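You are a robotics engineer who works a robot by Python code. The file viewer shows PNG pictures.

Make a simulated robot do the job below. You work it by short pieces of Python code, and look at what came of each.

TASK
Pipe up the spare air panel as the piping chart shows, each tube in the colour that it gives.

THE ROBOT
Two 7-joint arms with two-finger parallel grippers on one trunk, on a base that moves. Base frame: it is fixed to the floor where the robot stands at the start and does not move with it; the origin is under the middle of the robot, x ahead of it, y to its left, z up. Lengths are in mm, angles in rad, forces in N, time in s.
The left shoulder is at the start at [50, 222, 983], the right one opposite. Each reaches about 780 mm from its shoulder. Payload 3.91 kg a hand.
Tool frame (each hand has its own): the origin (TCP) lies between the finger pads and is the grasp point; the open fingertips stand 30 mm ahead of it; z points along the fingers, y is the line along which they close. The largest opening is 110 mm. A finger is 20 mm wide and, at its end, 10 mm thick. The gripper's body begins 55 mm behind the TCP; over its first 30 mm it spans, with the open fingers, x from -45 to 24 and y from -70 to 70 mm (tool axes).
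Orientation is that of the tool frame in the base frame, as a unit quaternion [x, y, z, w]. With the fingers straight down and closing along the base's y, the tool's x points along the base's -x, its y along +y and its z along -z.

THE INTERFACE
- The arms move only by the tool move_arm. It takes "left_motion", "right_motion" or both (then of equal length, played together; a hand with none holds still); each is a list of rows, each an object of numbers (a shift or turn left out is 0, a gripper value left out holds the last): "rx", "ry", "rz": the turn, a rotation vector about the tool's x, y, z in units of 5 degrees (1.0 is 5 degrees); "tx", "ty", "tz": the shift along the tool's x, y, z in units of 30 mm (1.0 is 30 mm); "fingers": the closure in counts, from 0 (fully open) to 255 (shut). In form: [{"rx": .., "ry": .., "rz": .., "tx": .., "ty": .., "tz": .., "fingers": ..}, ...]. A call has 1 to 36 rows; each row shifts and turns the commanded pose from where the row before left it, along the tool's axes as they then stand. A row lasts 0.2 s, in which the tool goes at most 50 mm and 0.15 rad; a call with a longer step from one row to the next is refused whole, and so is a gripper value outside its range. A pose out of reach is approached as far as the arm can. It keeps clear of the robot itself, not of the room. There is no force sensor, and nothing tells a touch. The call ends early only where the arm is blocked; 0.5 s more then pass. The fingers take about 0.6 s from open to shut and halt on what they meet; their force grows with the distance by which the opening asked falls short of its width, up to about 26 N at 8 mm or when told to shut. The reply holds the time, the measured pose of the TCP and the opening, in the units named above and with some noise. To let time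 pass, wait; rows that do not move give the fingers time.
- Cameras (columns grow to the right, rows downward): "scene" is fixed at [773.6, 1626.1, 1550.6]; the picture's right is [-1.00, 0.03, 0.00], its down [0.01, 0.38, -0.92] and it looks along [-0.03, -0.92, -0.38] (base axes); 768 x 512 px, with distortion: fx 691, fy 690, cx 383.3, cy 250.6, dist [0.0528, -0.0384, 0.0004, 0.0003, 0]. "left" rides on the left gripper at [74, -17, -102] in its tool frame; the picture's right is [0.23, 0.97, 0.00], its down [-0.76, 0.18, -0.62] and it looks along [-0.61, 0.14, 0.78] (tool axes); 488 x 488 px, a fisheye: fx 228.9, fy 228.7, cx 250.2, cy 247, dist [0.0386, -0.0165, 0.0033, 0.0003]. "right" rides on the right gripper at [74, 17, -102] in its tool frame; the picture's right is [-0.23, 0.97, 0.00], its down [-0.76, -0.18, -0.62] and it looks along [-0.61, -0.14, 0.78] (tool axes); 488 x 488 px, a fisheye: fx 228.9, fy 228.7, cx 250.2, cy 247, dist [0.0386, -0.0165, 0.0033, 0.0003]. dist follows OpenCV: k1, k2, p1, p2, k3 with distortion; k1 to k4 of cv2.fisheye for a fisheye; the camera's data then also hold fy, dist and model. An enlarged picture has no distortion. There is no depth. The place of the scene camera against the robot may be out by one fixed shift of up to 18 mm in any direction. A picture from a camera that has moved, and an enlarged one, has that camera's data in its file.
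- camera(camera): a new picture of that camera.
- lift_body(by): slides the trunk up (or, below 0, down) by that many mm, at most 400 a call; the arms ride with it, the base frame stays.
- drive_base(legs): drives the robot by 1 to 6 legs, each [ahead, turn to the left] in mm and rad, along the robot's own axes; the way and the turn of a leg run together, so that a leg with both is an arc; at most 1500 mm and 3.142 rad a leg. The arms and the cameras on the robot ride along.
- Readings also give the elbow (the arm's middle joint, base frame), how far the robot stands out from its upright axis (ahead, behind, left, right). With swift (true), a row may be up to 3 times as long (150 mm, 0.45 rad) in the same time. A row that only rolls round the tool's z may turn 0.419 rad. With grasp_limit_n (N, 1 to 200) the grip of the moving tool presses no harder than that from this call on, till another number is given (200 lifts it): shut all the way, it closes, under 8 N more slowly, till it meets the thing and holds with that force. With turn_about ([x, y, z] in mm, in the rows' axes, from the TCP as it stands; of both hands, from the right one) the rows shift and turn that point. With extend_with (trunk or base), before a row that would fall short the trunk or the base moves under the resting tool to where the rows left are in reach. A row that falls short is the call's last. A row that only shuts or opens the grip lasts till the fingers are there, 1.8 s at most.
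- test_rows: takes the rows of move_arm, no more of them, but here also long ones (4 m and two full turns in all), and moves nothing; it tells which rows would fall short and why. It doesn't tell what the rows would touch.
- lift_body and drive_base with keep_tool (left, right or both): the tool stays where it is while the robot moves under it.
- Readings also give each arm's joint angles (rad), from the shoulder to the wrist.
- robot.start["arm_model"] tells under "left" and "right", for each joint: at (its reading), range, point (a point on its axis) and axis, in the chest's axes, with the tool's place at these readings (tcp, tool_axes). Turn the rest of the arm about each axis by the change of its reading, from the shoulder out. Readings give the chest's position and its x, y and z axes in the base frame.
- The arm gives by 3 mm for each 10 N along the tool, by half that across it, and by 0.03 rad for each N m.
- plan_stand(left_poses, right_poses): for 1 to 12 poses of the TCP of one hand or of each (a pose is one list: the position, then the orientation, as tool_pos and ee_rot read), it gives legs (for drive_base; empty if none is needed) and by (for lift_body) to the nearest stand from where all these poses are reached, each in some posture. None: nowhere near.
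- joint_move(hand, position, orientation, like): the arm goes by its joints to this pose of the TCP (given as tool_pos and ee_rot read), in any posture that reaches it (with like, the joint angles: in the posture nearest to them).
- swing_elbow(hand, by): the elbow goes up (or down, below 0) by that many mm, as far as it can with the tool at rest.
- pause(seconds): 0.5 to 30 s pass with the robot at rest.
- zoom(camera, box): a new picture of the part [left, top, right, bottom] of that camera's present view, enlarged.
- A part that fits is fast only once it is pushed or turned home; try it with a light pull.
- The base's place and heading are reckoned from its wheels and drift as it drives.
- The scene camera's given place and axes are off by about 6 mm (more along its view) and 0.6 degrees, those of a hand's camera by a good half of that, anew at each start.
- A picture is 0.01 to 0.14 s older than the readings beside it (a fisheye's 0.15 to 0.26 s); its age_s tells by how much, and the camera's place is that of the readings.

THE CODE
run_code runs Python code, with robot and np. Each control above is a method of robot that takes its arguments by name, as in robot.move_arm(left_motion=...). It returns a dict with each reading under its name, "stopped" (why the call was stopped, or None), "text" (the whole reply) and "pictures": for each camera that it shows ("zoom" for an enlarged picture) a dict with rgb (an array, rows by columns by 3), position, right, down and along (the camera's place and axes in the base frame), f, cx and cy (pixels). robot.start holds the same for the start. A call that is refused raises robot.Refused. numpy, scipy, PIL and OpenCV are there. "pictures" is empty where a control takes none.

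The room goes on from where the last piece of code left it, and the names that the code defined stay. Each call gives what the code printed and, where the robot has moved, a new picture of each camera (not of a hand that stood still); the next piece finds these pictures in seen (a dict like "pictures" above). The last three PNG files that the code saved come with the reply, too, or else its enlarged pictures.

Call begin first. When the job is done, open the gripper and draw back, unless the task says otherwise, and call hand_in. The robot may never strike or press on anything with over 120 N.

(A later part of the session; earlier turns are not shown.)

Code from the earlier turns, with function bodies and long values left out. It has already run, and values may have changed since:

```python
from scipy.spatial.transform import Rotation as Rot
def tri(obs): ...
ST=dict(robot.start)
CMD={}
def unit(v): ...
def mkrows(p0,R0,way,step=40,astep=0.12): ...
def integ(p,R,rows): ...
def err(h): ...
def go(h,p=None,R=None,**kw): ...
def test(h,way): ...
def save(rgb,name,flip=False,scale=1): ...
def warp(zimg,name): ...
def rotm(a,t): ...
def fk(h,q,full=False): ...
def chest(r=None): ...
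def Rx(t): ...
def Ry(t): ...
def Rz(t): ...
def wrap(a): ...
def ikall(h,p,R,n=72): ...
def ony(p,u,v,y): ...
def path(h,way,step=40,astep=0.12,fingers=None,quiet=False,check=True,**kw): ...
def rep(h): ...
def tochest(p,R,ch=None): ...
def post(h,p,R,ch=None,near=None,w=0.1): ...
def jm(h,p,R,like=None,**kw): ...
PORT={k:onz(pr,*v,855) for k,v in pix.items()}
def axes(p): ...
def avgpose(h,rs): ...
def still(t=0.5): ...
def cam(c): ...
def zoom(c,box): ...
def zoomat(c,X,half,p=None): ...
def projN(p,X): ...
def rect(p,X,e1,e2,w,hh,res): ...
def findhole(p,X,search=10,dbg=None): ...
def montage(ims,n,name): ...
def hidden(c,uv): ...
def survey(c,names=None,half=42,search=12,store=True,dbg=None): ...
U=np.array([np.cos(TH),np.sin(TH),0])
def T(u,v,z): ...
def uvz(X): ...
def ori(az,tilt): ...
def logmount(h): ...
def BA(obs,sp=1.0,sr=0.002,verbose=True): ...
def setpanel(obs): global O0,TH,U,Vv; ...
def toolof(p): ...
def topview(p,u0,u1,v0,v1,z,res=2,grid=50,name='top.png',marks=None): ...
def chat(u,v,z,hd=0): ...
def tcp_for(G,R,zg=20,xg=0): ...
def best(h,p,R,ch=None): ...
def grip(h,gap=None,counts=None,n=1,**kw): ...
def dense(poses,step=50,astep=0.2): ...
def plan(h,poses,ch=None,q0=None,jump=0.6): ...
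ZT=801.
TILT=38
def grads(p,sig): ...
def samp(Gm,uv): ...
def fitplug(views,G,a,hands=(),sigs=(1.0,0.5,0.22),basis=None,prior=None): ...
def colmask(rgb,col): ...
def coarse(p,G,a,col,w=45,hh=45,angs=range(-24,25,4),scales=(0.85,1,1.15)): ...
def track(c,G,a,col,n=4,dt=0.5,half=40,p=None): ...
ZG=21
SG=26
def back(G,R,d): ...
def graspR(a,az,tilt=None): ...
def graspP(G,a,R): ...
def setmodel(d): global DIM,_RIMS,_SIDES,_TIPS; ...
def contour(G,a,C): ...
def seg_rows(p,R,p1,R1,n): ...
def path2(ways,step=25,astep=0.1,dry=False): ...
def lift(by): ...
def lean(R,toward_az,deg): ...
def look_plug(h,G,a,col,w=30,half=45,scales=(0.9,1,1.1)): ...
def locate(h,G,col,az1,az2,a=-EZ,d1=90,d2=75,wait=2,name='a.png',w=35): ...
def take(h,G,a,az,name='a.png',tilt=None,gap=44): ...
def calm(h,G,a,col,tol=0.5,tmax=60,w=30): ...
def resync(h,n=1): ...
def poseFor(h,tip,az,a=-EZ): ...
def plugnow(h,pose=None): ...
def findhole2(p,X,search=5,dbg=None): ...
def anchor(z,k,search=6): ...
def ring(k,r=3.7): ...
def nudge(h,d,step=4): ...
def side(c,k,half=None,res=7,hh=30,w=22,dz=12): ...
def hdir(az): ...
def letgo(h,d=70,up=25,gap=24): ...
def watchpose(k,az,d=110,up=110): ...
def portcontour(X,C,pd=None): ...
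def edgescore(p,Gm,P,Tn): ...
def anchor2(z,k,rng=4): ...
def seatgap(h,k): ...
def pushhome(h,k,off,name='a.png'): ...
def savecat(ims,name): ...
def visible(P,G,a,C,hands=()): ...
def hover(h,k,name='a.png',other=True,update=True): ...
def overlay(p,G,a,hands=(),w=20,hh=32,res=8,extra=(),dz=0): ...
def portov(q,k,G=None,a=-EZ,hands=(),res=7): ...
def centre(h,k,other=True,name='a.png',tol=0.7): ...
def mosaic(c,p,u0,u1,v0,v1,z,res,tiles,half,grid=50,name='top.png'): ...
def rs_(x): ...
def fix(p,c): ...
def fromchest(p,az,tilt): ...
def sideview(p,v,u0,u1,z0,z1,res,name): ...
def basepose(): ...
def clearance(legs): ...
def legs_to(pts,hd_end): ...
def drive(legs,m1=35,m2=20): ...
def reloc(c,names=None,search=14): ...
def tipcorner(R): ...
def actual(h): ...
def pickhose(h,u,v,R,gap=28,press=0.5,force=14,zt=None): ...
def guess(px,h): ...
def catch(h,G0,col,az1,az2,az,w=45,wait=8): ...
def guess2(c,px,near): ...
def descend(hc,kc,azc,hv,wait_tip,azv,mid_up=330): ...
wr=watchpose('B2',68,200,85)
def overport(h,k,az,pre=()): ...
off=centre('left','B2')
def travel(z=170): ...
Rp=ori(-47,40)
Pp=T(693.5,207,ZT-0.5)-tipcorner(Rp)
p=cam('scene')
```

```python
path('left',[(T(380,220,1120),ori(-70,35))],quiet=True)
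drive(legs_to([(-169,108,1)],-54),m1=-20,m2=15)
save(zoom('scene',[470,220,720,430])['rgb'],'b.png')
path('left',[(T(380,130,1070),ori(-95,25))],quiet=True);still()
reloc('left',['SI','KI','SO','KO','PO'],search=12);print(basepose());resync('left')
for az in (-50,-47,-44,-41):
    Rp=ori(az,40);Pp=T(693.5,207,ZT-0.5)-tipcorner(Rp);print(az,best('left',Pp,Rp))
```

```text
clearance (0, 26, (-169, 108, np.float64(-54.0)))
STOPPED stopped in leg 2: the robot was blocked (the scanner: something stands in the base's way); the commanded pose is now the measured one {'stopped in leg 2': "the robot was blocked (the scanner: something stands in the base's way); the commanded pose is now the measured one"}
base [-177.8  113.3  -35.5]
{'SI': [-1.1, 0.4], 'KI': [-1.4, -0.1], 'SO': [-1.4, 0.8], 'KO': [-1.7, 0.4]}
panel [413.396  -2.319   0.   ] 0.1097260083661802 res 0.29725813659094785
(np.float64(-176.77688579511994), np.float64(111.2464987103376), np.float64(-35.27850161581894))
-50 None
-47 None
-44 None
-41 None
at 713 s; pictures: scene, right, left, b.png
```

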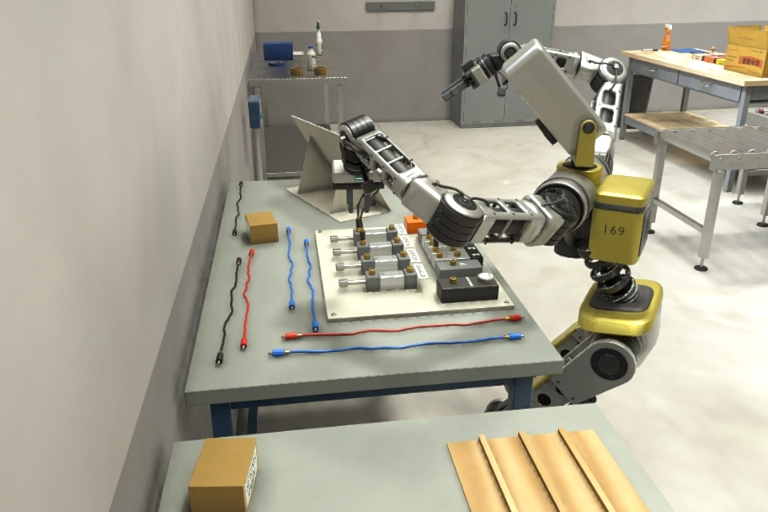

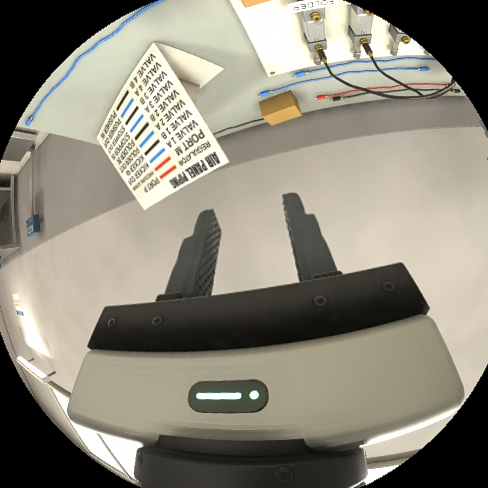

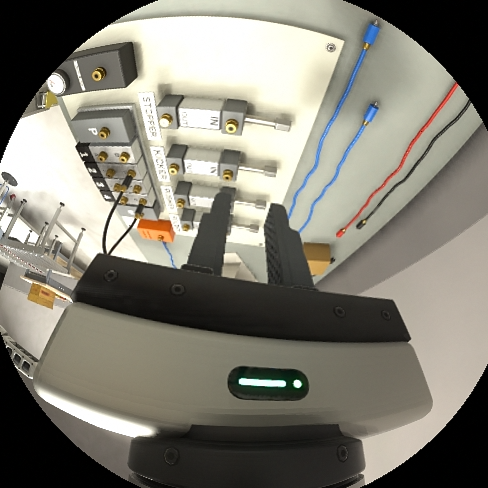

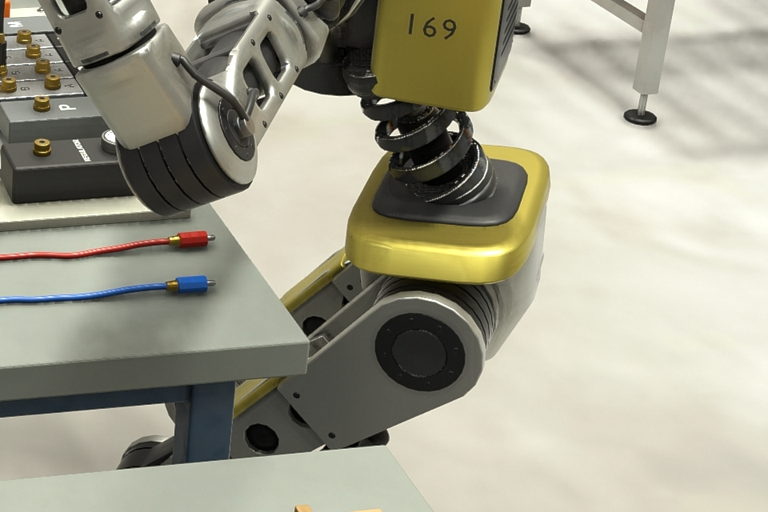

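```python
def top(az,tilt): return ori(az+180,-tilt)
print(uvz(chest()[0]),uvz(chest()[0]+chest()[1]@[50,222,0]))
for t in (54,57):
  for az in (-42,-39,-36,-33):
    Rp=top(az,t);Pp=T(693.5,207,ZT-0.5)-tipcorner(Rp);print(t,az,best('left',Pp,Rp))
Rp=top(-37,55);Pp=T(693.5,207,ZT-0.5)-tipcorner(Rp)
seq=[(T(450,260,1080),top(-40,55)),(Pp+[0,0,90]-30*U,Rp),(Pp,Rp),(T(660,170,1000),top(-40,60)),(T(640,130,1230),top(-40,80)),(T(400,230,1360),top(-50,75))]
m,qs=plan('left',seq);print(m,qs[[0,8,-1]] if qs is not None else None)
```

```text
[-177.761  112.361 1048.9  ] [  -9.107  265.136 1048.9  ]
54 -42 None
54 -39 (np.float64(0.37), array([ 1.27,  0.88, -1.36,  0.41,  2.28, -0.67,  2.15]))
54 -36 (np.float64(0.5), array([ 1.25,  0.93, -1.35,  0.53,  2.16, -0.59,  2.31]))
54 -33 (np.float64(0.58), array([ 1.45,  0.38,  1.93,  0.62, -0.79, -0.92,  1.71]))
57 -42 (np.float64(0.26), array([ 1.26,  0.84, -1.36,  0.29,  2.45, -0.73,  1.94]))
57 -39 (np.float64(0.44), array([ 1.23,  0.92, -1.33,  0.48,  2.34, -0.61,  2.11]))
57 -36 (np.float64(0.55), array([ 1.21,  0.96, -1.32,  0.58,  2.22, -0.53,  2.26]))
57 -33 (np.float64(0.63), array([ 1.42,  0.36,  1.87,  0.67, -0.63, -0.95,  1.66]))
0.48 [[ 0.193  1.261  0.614  1.872 -1.766  1.465  0.06 ]
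 [ 0.997  0.774 -0.27   0.516 -1.86   0.82  -0.833]
 [ 2.275  1.206 -1.009  1.393 -1.52   1.501  0.05 ]]
at 713 s; pictures: none, as the robot has not moved
```

```python
def roll(h,Rt_):
    """roll about the tool's z to Rt_, in the direction that joint 7 allows"""
    R0=CMD[h][1];M=R0.T@Rt_;a=np.arctan2(M[1,0],M[0,0]);s=1 if h=='left' else -1;q7=ST[h+'_joint angles'][6]
    a=min((a,a-np.sign(a)*2*np.pi),key=lambda x:abs(q7-s*x))
    path(h,[(None,R0@Rz(a/2)),(None,R0@Rz(a))],quiet=True);print('q',ST[h+'_joint angles'])
path('left',[(T(470,250,1100),ori(-40,55))])
roll('left',top(-40,55))
Rp=top(-38,55);Pp=T(693.5,207,ZT-0.5)-tipcorner(Rp)
path('left',[(Pp+[0,0,120]-40*U,Rp),(Pp+[0,0,45],Rp,20)]);still();print('elbow',uvz(ST['left_elbow']))
p=cam('left');mosaic('left',p,600,760,100,360,805,3.5,[(693,207)],60,20,'a.png')
```

```text
left at [ 853.1  300.2 1102.5] err [-0.093  2.555  2.5  ] [ 0.03 -0.18 -0.19] gap 24.8 q [2.152, 1.62, -1.567, 1.758, 1.593, -1.189, 0.068] cz 1048.9
Traceback (most recent call last):
  File "code70", line 8, in <module>
    roll('left',top(-40,55))
    ~~~~^^^^^^^^^^^^^^^^^^^^
  File "code70", line 6, in roll
    path(h,[(None,R0@Rz(a/2)),(None,R0@Rz(a))],quiet=True);print('q',ST[h+'_joint angles'])
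    ~~~~^^^^^^^^^^^^^^^^^^^^^^^^^^^^^^^^^^^^^^^^^^^^^^^^^^
  File "code12", line 7, in path
    if 'every row is in reach' not in t: raise RuntimeError('not reachable: '+t)
                                         ^^^^^^^^^^^^^^^^^^^^^^^^^^^^^^^^^^^^^^^
RuntimeError: not reachable: left hand would fall short: row 28 (row 28: joint 7 at its end (1 is at the shoulder); short by 1.0 mm and 0.052 rad; another posture of the arm reaches the last pose; with extend_with the robot looks for a place from which the rows are in reach)
at 715 s; pictures: scene, left
```

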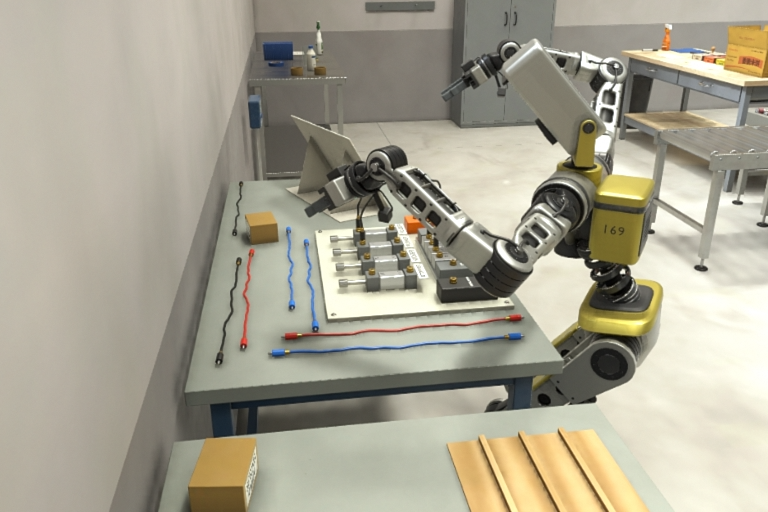

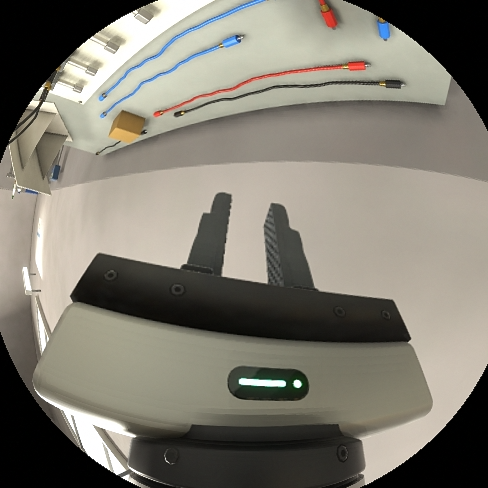

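```python
def flip(h,R):
    q=np.array(ST[h+'_joint angles']);q2=q.copy();q2[4]=wrap(q[4]+np.pi);q2[5]=-q[5]
    jm(h,CMD[h][0],R,near=q2,w=0.5)
flip('left',top(-40,55));resync('left')
path('left',[(Pp+[0,0,120]-40*U,Rp),(Pp+[0,0,45],Rp,20)]);still();print('elbow',uvz(ST['left_elbow']))
p=cam('left');mosaic('left',p,600,760,100,360,805,3.5,[(693,207)],60,20,'a.png')
```

```text
left at [ 853.7  298.8 1099.8] err [ 0.507  1.155 -0.2  ] [0.05 0.25 0.02] gap 24.8 q [2.194, 1.618, -1.618, 1.761, -1.553, 1.187, 0.079] cz 1048.9
left at [1063.6  288.7  871.8] err [-0.261 -0.3    0.901] [ 0.01 -0.1   0.01] gap 24.8 q [1.415, 0.993, -1.578, 0.618, -0.885, 0.595, -0.784] cz 1048.9
elbow [ 274.524  360.425 1023.2  ]
at 723 s; pictures: scene, left, a.png
```

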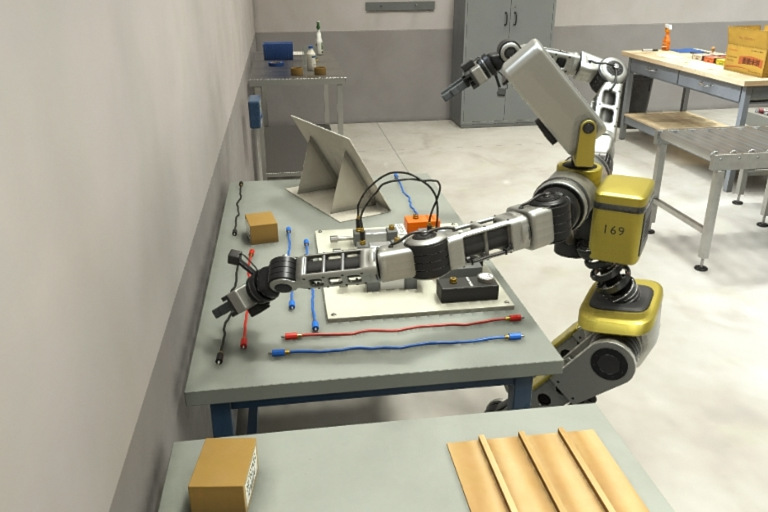

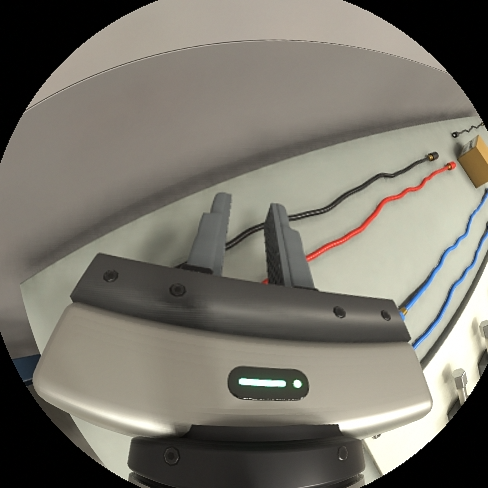

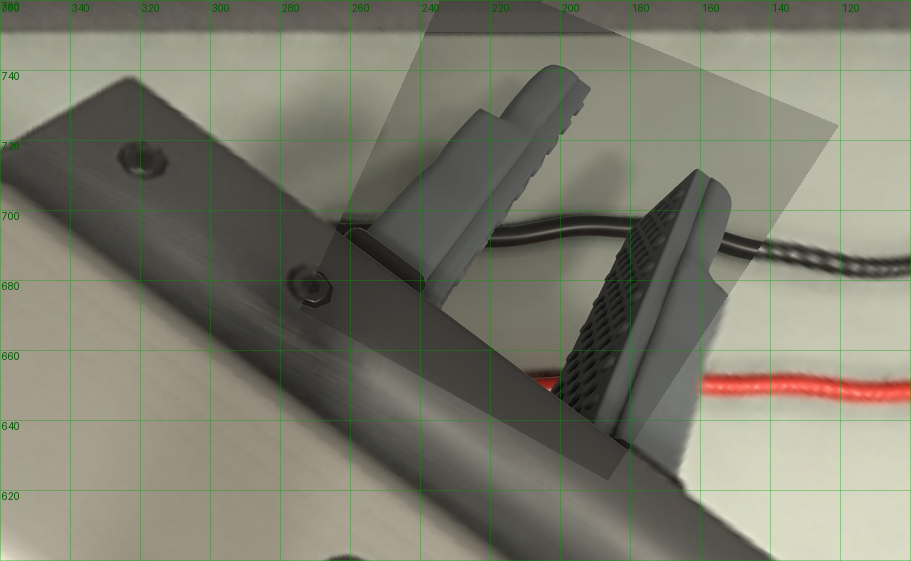

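```python
im0=pickhose('left',694.5,207,Rp,gap=36,press=0.8,force=16);save(im0,'a.png')
save(zoomat('left',CMD['left'][0]+Rp@[0,0,25],45)['rgb'],'b.png')
```

```text
left gap 35.8 None
place error [-0.1  1.   1.4]
down, error [ 0.6  0.1 -0.1]
left gap 5.0 None
gap 5.4
at 730 s; pictures: scene, left, a.png, b.png
```

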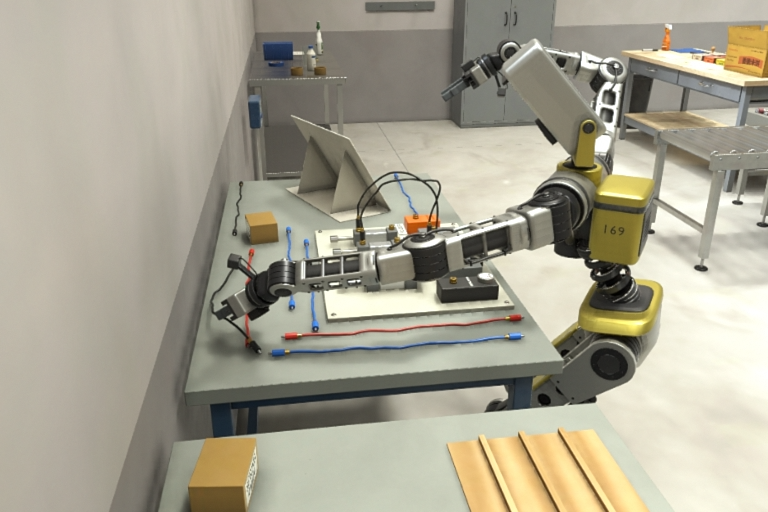

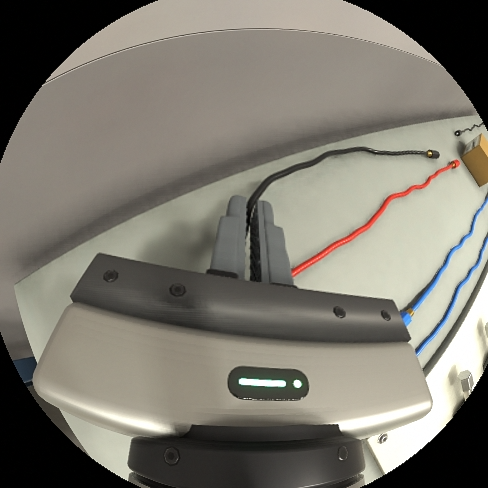

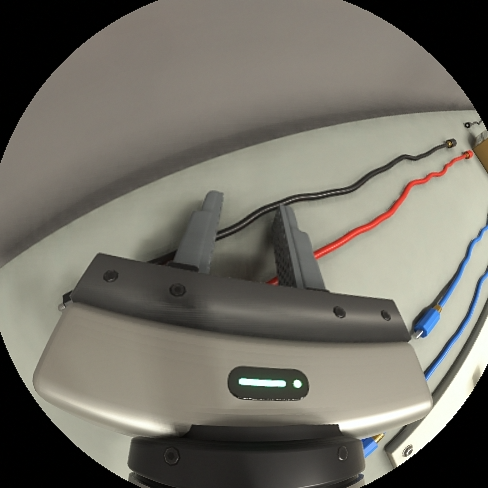

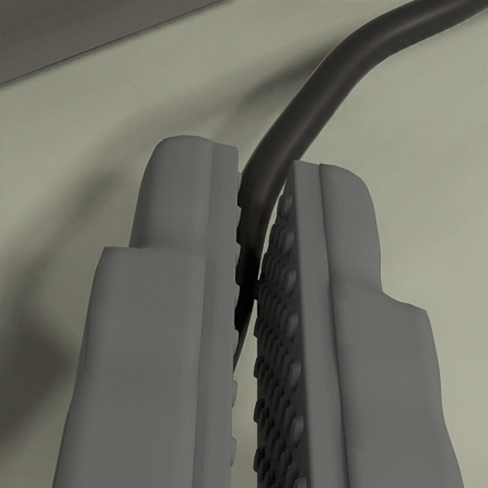

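```python
seq=[(T(635,170,1000),top(-45,62)),(T(590,130,1240),top(-50,75)),(T(390,230,1370),top(-55,72))]
print(plan('left',[CMD['left']]+seq,q0=ST['left_joint angles'])[0])
path('left',seq[:2],step=18);still(1);save(zoom('scene',[150,30,500,400])['rgb'],'a.png')
path('left',seq[2:],step=15)
drive([[-230,0]],m1=20,m2=15)
lift(1232-chest()[0][2])
```

```text
0.44
left at [ 986.4  192.4 1241. ] err [0.788 0.893 1.   ] [-0.14 -0.36  0.55] gap 5.4 q [2.128, 1.019, -1.585, 0.956, -1.18, 0.857, -0.372] cz 1049.0
left at [ 777.3  269.2 1370. ] err [1.436 0.195 0.   ] [-0.06 -0.23  0.44] gap 5.4 q [2.676, 1.187, -1.531, 1.274, -1.271, 1.449, -0.058] cz 1048.4
clearance (43, 34, (-365, 244, np.float64(-35.3)))
base [-370.4  252.3  -35.7]
at 750 s; pictures: scene, right, left, a.png
```

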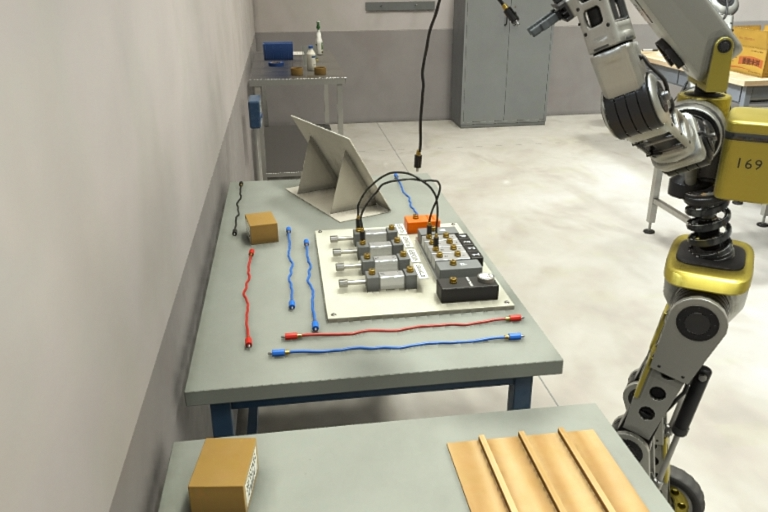

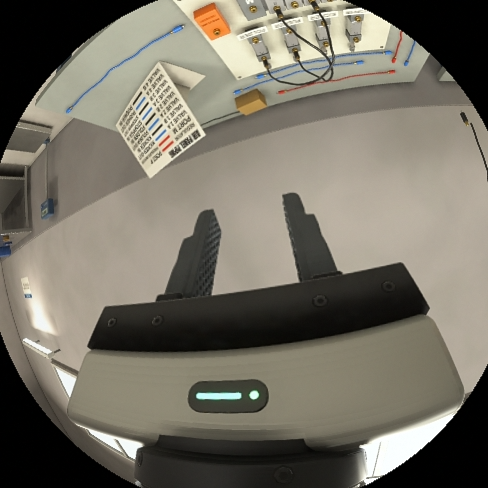

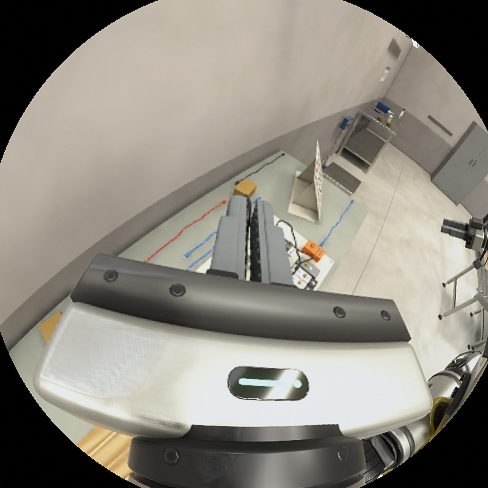

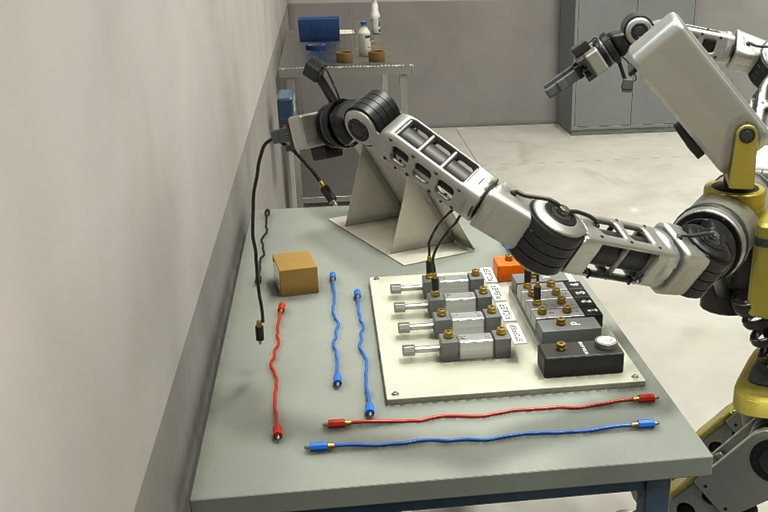

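```python
drive(legs_to([(-238,-45,1)],0))
seq=[(T(165,50,1530),top(-55,72))]
print(plan('left',[CMD['left']]+seq,q0=ST['left_joint angles'])[0]);path('left',seq,step=15)
path('right',[(T(200,-290,1160),ori(45,15))]);still(2)
reloc('right',['M','A4','A3','B3','PO','FO','KO','SEN'],search=20);print(basepose())
for Ph,azr,ln in [(T(160,-80,1510),60,0),(T(160,-80,1510),70,-10),(T(160,-100,1505),60,-20),(T(140,-100,1505),70,0)]:
    print(plan('right',[(T(245,-60,1180),ori(70,TILT)),(Ph,lean(ori(azr,TILT),ln,22))])[0])
still(10);save(zoom('scene',[300,0,600,200])['rgb'],'a.png')
```

```text
clearance (42, 40, (-238, -45, np.float64(0.0)))
base [-233.5  -48.7    0.5]
0.37
left at [ 572.2   67.3 1532.3] err [0.272 1.852 2.3  ] [-0.08 -0.09 -0.09] gap 5.4 q [2.457, 0.834, -1.447, 1.607, -0.948, 1.0, 0.122] cz 1231.0
right at [ 644.7 -267.8 1161.3] err [0.75  0.874 1.3  ] [0.05 0.22 0.27] gap 44.5 q [-0.466, 2.328, 0.52, 1.915, 2.238, -1.042, -0.176] cz 1231.2
{'A4': [2.9, 3.2], 'A3': [2.8, 3.2], 'PO': [3.1, 3.3], 'FO': [3.4, 3.2], 'KO': [3.0, 3.4]}
panel [415.938   1.006   0.   ] 0.11090186776018748 res 0.26232446166991613
(np.float64(-236.4846668400947), np.float64(-51.4489080462395), np.float64(0.4639887992800732))
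0.11
0.16
0.26
0.13
at 797 s; pictures: scene, right, left, a.png
```

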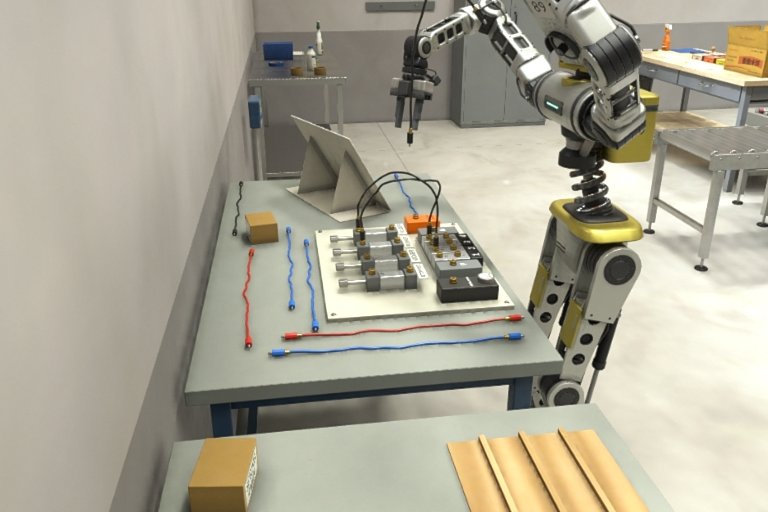

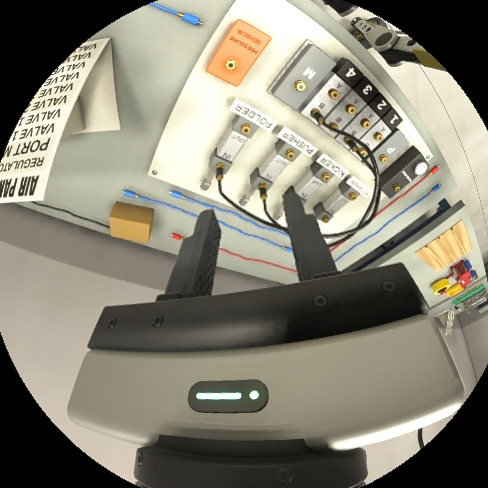

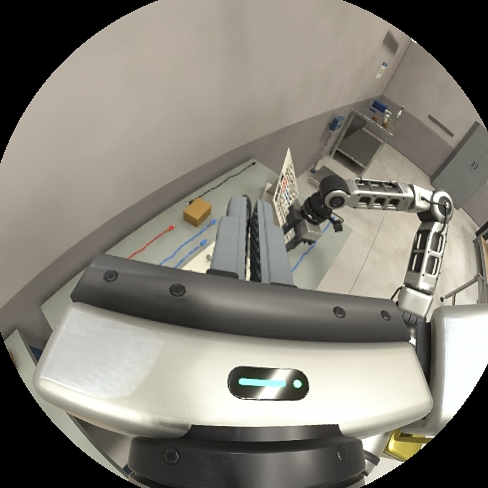

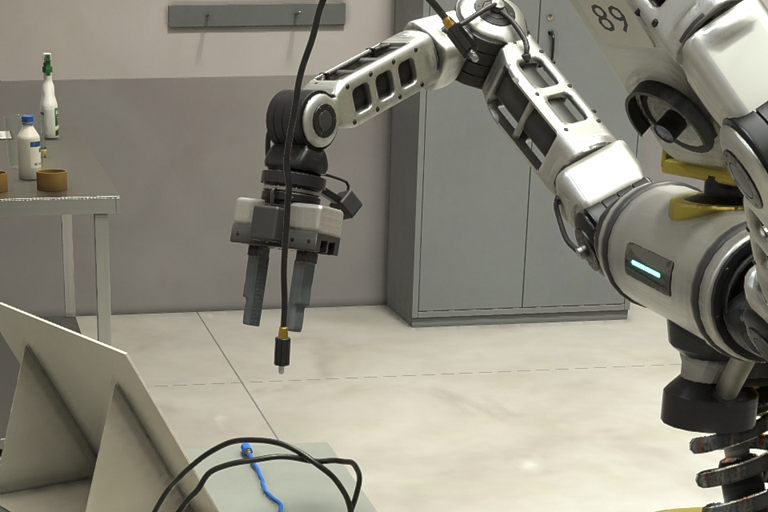

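```python
G0=guess((410,137),'left');print(uvz(G0))
def nominal(h,tip,az):
    R=ori(az,TILT);return np.array(tip,float)+[0,0,SG]-ZG*R[:,2],R
Rh=lean(ori(60,TILT),-18,22);Ph=T(160,-100,1505)
p0=(T(200,-290,1180),ori(50,TILT))
seqR=[p0,(back(G0,ori(50,TILT),110),ori(50,TILT)),(back(G0,ori(90,TILT),75),ori(90,TILT)),nominal('right',G0,65),(Ph,Rh),nominal('right',T(150,-30,985),15),nominal('right',PORT['B1'],15)]
m,qs=plan('right',seqR);print(m,qs[0],qs[-1])
jm('right',*p0,like=qs[0]);resync('right')
catch('right',G0,'black',50,90,65)
```

```text
[ 232.857  -54.431 1163.111]
0.24 [ 1.454  1.289 -1.085  2.033  1.783 -1.259 -0.106] [ 1.283  0.254 -1.946  1.995  0.439 -1.376  1.762]
right at [ 647.3 -265.4 1179.9] err [ 0.495 -0.322 -0.1  ] [0.21 0.09 0.15] gap 44.5 q [1.353, 1.278, -0.977, 2.037, 1.765, -1.281, -0.103] cz 1233.3
calm after 0 swing 0.4
first sight [ 237.  -44. 1162.]
located [ 233.7  -47.4 1163.4] axis [ 0.04 -0.   -1.  ] scores 1.97 1.90 8.0 miss [0.63, 0.63] moved from single view 5.4
correction [ 0.   0.9 -0.5] plug moved 1.2, depth 3.0
right gap 19.4 None
right gap 13.4 None
in tool [ 2.4 -0.1 25.8] [0.63 0.   0.77]
at 825 s; pictures: scene, right, a.png
```

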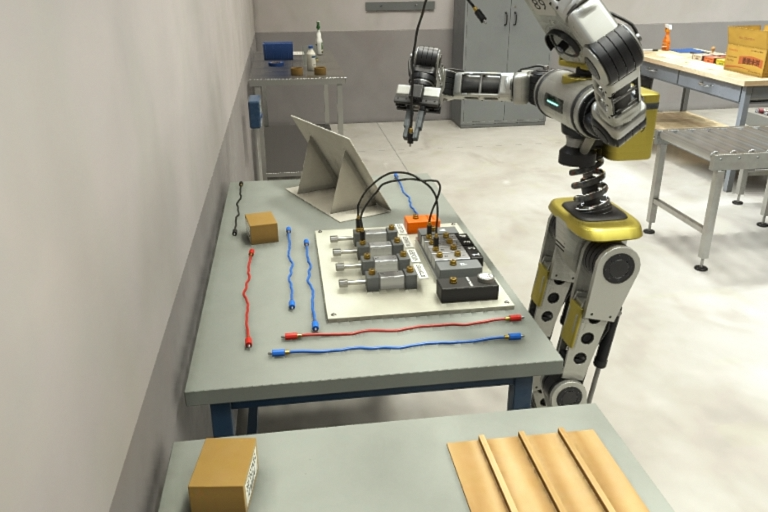

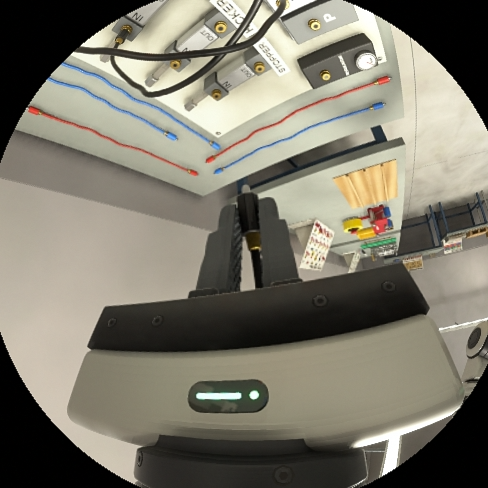

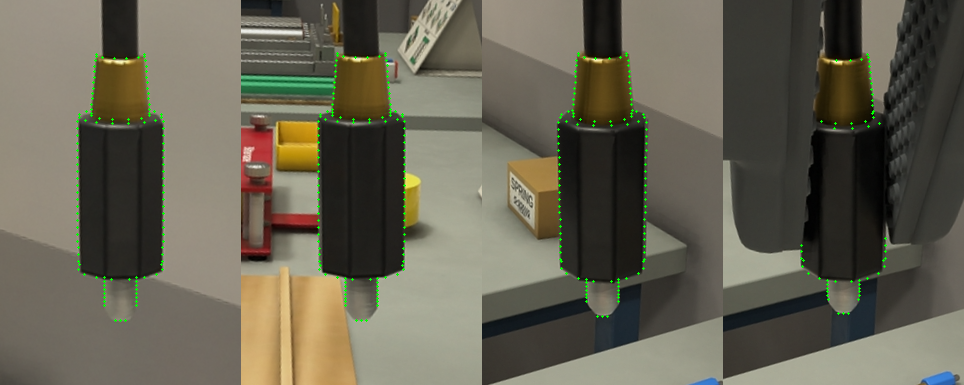

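```python
Rh=lean(ori(62,TILT),-12,22);Ph=T(160,-70,1512)
wl=(T(262,-15,1235),top(-80,92))
mid={'left':(T(270,110,1400),top(-72,82)),'right':(T(175,-100,1350),lean(ori(62,TILT),-12,10))}
print(plan('right',[CMD['right'],mid['right'],(Ph,Rh)],q0=ST['right_joint angles'])[0],plan('left',[CMD['left'],mid['left'],wl],q0=ST['left_joint angles'])[0])
path2([mid,{'left':wl,'right':(Ph,Rh)}],step=18);still(1)
save(zoom('scene',[270,0,570,200])['rgb'],'a.png')
grip('left',44,grasp_limit_n=200)
path('left',[(T(255,90,1240),top(-80,80)),(T(250,170,1200),top(-85,50))],step=20)
try: roll('left',ori(-85,50))
except RuntimeError as e: print('flip');flip('left',ori(-85,50))
resync('left');path('left',[(T(250,90,1140),ori(-85,TILT))]);still(10)
```

```text
0.22 0.54
left at [ 674.9   16.4 1234.5] err [-3.088  1.305 -0.5  ] [-0.12  0.27  0.19] gap 5.4 q [1.253, 0.801, -1.166, 1.726, -0.452, 0.559, -1.241] cz 1235.8
right at [ 579.7  -49.5 1512.8] err [-3.002  1.356  0.8  ] [-0.5  -0.34  0.03] gap 13.5 q [2.238, 0.15, -0.929, 0.784, 2.068, -1.965, 0.225] cz 1235.8
left gap 44.2 None
left at [ 644.3  197.6 1198.1] err [-1.287 -0.03  -1.9  ] [0.06 0.13 0.05] gap 44.2 q [1.614, 1.052, -1.358, 1.518, -0.829, 1.34, -1.007] cz 1237.2
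q [1.958, 1.042, -1.836, 1.51, -0.607, 1.229, 2.002]
left at [ 653.2  119.2 1140.2] err [-1.241  1.079  0.2  ] [-0.16  0.04 -0.21] gap 44.2 q [1.97, 0.843, -1.958, 1.635, -0.791, 1.025, 2.206] cz 1235.5
at 858 s; pictures: scene, right, left, a.png
```

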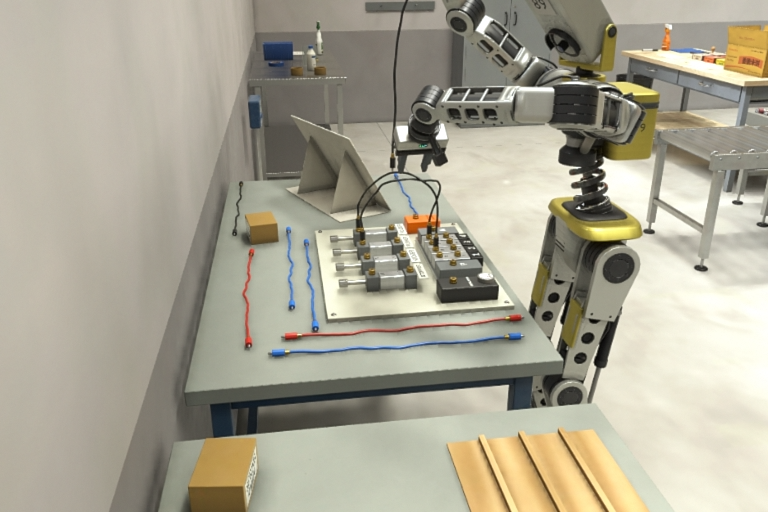

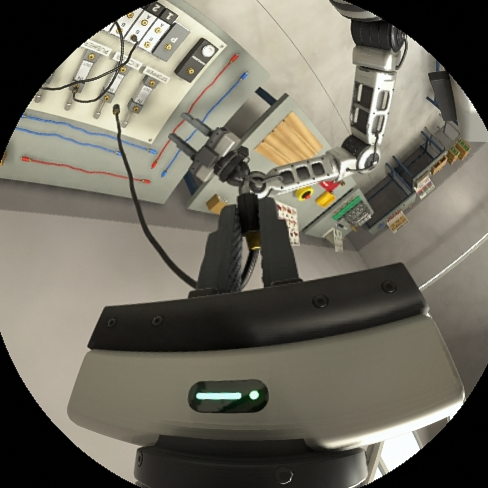

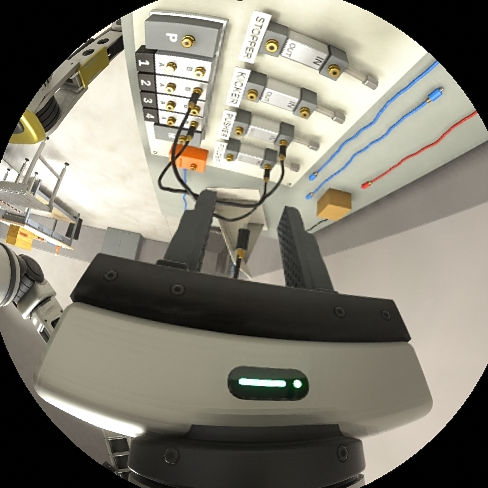

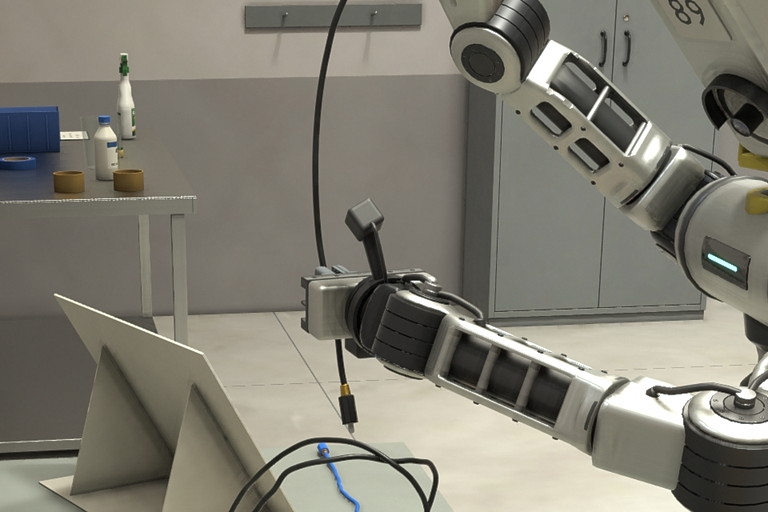

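```python
G0,e=tri([(cam('left'),243,240),(cam('scene'),393,162)]);print(uvz(G0),e)
def rebranch(h,p,R,seq):
    m,qs=plan(h,[(p,R)]+seq);m0,_=plan(h,[CMD[h],(p,R)]+seq,q0=ST[h+'_joint angles']);print('best margin',m,'as it stands',m0)
    go(h,p,R,quiet=True)
    if m0<min(0.3,m-0.1): jm(h,p,R,like=qs[0]);resync(h)
rebranch('left',T(250,190,1200),ori(-85,TILT),[(back(G0,ori(-95,TILT),110),ori(-95,TILT)),(back(G0,ori(-55,TILT),75),ori(-55,TILT)),nominal('left',G0,-75),nominal('left',PORT['KI'],-78)])
catch('left',G0,'black',-95,-55,-75)
resync('left');resync('right')
descend('left','KI',-78,'right',T(150,-20,1040),20,mid_up=220)
off,a1=hover('left','KI','b.png',update=False)
```

```text
[ 274.729  -56.308 1102.207] [0.53, 0.53]
best margin 0.51 as it stands 0.01
left at [ 644.9  217.8 1200.5] err [1.526 0.293 0.5  ] [-0.23 -0.09  0.17] gap 44.2 q [1.651, 1.009, -1.314, 1.482, 2.135, -1.506, -0.929] cz 1237.8
calm after 63.8651656331043 swing 6.8
first sight [ 273.  -58. 1097.]
located [ 268.9  -50.8 1100.5] axis [-0.    0.06 -1.  ] scores 1.86 1.89 6.8 miss [0.26, 0.26] moved from single view 5.1
correction [-3.7  4.7 -2.2] plug moved 3.6, depth 7.1
left gap 20.3 None
left gap 13.6 None
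in tool [ 4.7 -0.8 24.4] [0.51 0.03 0.86]
margins 0.7 0.15
Traceback (most recent call last):
  File "code77", line 10, in <module>
    descend('left','KI',-78,'right',T(150,-20,1040),20,mid_up=220)
    ~~~~~~~^^^^^^^^^^^^^^^^^^^^^^^^^^^^^^^^^^^^^^^^^^^^^^^^^^^^^^^
  File "code64", line 12, in descend
    path2([{hc:w1,hv:wv1},{hc:w2,hv:wv}],step=18);path(hc,[w3],step=10,quiet=True);still(1)
    ~~~~~^^^^^^^^^^^^^^^^^^^^^^^^^^^^^^^^^^^^^^^^
  File "code36", line 15, in path2
    if 'every row is in reach' not in t: raise RuntimeError('not reachable: '+t)
                                         ^^^^^^^^^^^^^^^^^^^^^^^^^^^^^^^^^^^^^^^
RuntimeError: not reachable: right hand would fall short: row 2, 3, 4, 5, 6, 7, 8, 9, 10, 11, 12, 13, 14, 15, 16, 17, 18, 19, 20, 21, 22, 23, 24 (row 2: the arm would meet the robot's body; short by 10.0 mm and 0.0 rad; another posture of the arm reaches the last pose; with extend_with the robot looks for a place from which the rows are in reach)
at 1035 s; pictures: scene, right, left, a.png
```

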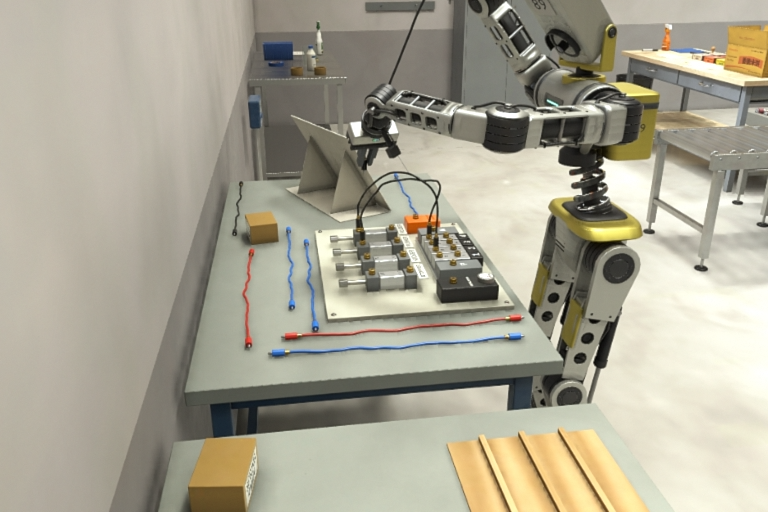

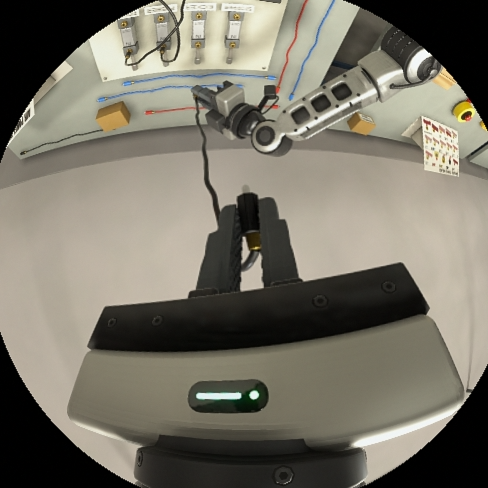

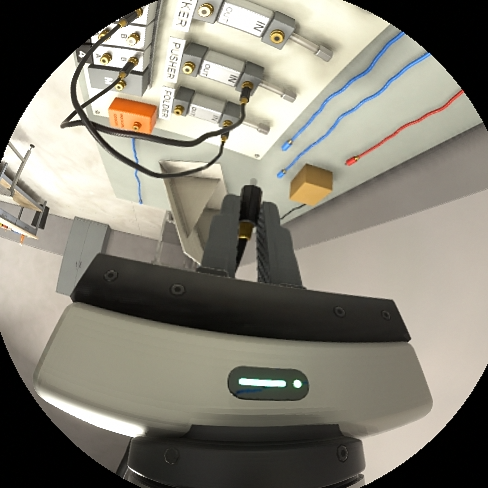

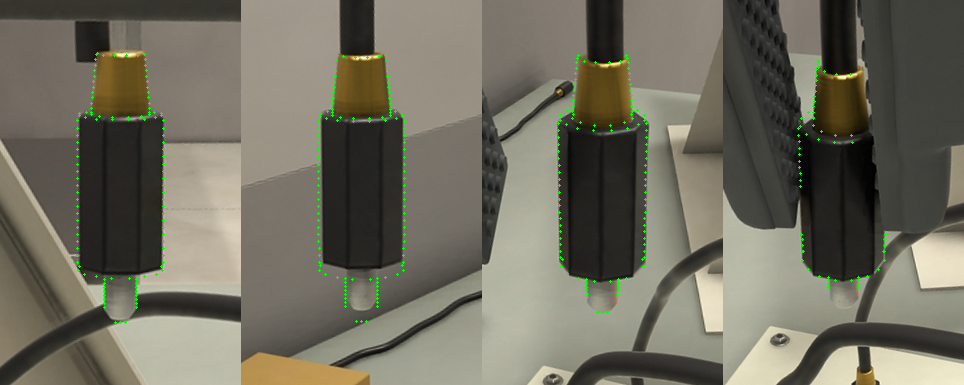

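```python
print(uvz(CMD['left'][0]),uvz(CMD['right'][0]),ST['right_joint angles'],ST['left_finger_gap'],ST['right_finger_gap'])
path('left',[(CMD['left'][0]-50*U+[0,0,40],None)],step=15)
for tip,az in [(T(200,-70,1400),40),(T(200,-90,1380),55),(T(220,-60,1400),25)]:
    print(test('right',[poseFor('right',tip,az)])[:150])
path('right',[poseFor('right',T(200,-70,1400),40)],step=15)
path('right',[poseFor('right',T(150,-110,1170),35)],step=20);still(1)
G,a=plugnow('left');zO=zoomat('left',G,55);z2=zoomat('right',G,35);Pt,Rt=toolof(zO);G,a=plugnow('left',(Pt,Rt))
G1,a1,s=fitplug([zO,z2],G+4*hdir(-78),a,hands=[(Pt,Rt,14)],sigs=(2,1,0.5,0.25));print(Rt.T@(G1-Pt),Rt.T@a1,s)
savecat([overlay(z,G1,a1,[(Pt,Rt,14)],w=30,hh=35) for z in (zO,z2)],'a.png')
```

```text
[ 342.312  -32.354 1125.848] [ 137.851  -24.422 1511.72 ] [2.485, 0.105, -1.223, 1.112, 1.775, -1.836, 0.846] 13.5 13.5
left at [ 710.2    2.7 1165.7] err [ 0.165  1.498 -0.148] [-0.05  0.1   0.19] gap 13.2 q [1.67, 0.499, -1.454, 1.424, 1.92, -1.145, -0.463] cz 1235.6
every row is in reach
every row is in reach
every row is in reach
right at [ 614.5  -59.  1442.6] err [ 0.967 -3.215  0.052] [ 0.06 -0.07 -0.12] gap 13.5 q [2.208, 0.4, -1.166, 1.414, 1.796, -1.663, 0.515] cz 1235.5
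right at [ 567.4  -97.7 1211.3] err [-0.086  2.56  -1.248] [0.23 0.01 0.1 ] gap 13.5 q [1.845, 0.775, -1.328, 2.309, 1.461, -1.375, 0.998] cz 1234.9
[ 4.434 -0.688 24.78 ] [0.463 0.038 0.886] 7.020223192094912
at 1046 s; pictures: scene, right, left, a.png
```

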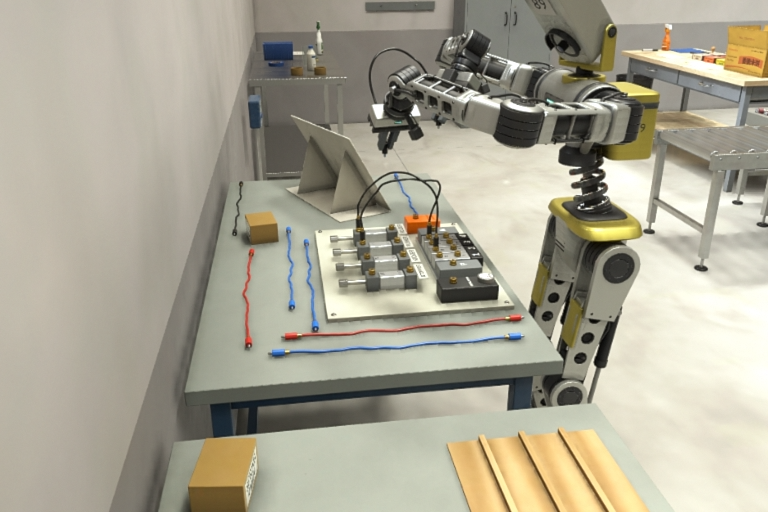

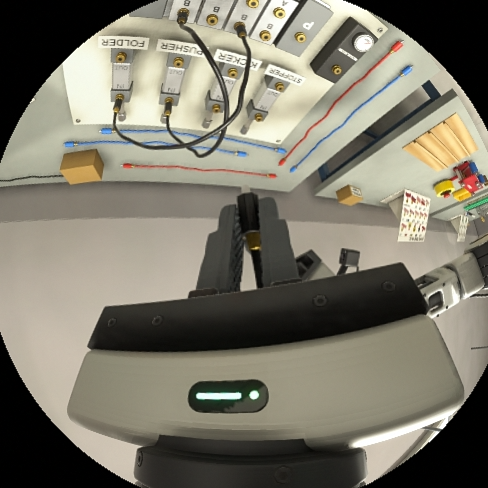

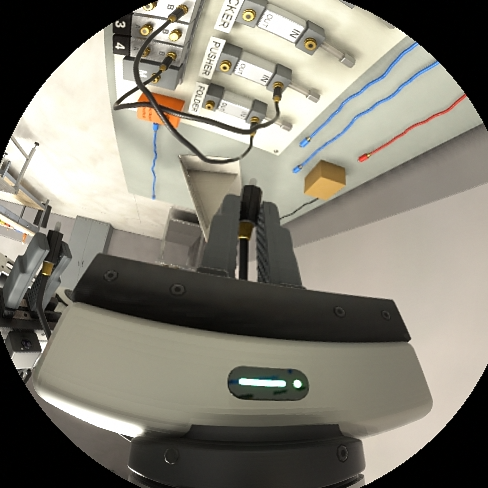

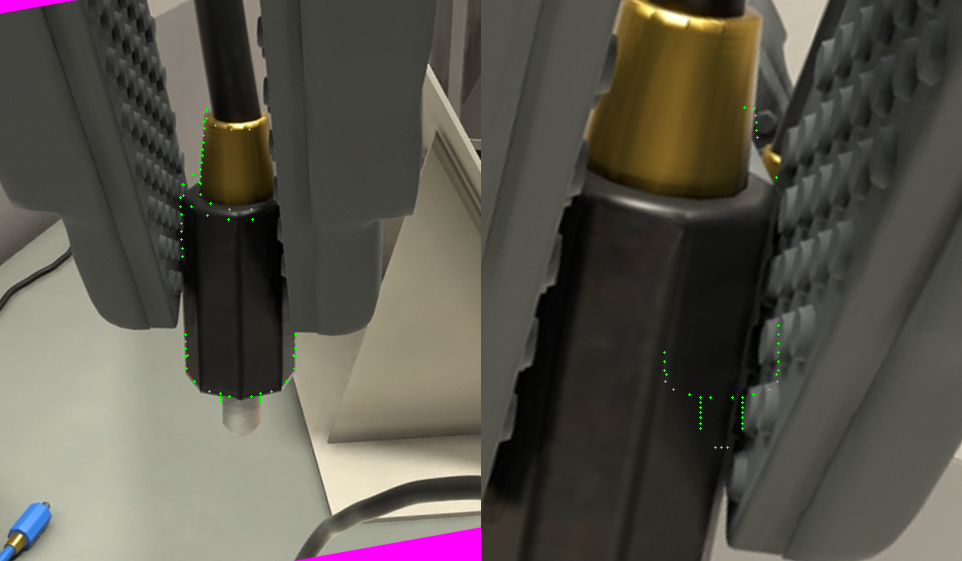

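```python
def inspect(h,name='a.png',dd=(0,)):
    o='left' if h=='right' else 'right';G,a=plugnow(h);zO=zoomat(h,G,58);p2=cam(o);z2=zoomat(o,G,max(24,int(10000/np.linalg.norm(G-p2['position']))),p2);Pt,Rt=toolof(zO);G,a=plugnow(h,(Pt,Rt))
    best_=None
    for d in dd:
        for ang in (0,-10) if len(dd)>1 else (0,):
            r=fitplug([zO,z2],G+d*unit(G-zO['position']),Rot.from_rotvec(Rt[:,1]*np.radians(ang)).apply(a),hands=[(Pt,Rt,14)],sigs=(1.2,0.6,0.25))
            if best_ is None or r[2]>best_[2]: best_=r
    G1,a1,s=best_;g,at=Rt.T@(G1-Pt),Rt.T@a1;print('in tool',g.round(1),at.round(3),'angle %.1f fit %.1f'%(np.degrees(np.arctan2(at[0],at[2])),s))
    savecat([overlay(z,G1,a1,[(Pt,Rt,14)],w=25,hh=32,res=7) for z in (zO,z2)],name);return g,at
path('right',[poseFor('right',T(150,-90,1175),5)],step=20);still(1)
g,at=inspect('left',dd=(0,5))
```

```text
right at [ 562.2  -74.1 1215.2] err [-0.101  0.286 -2.348] [ 0.26 -0.08 -0.1 ] gap 13.5 q [1.991, 0.461, -1.429, 2.217, 1.407, -1.674, 1.667] cz 1233.9
in tool [ 4.3 -0.6 25.3] [0.487 0.035 0.873] angle 29.2 fit 6.7
at 1049 s; pictures: scene, right, a.png
```

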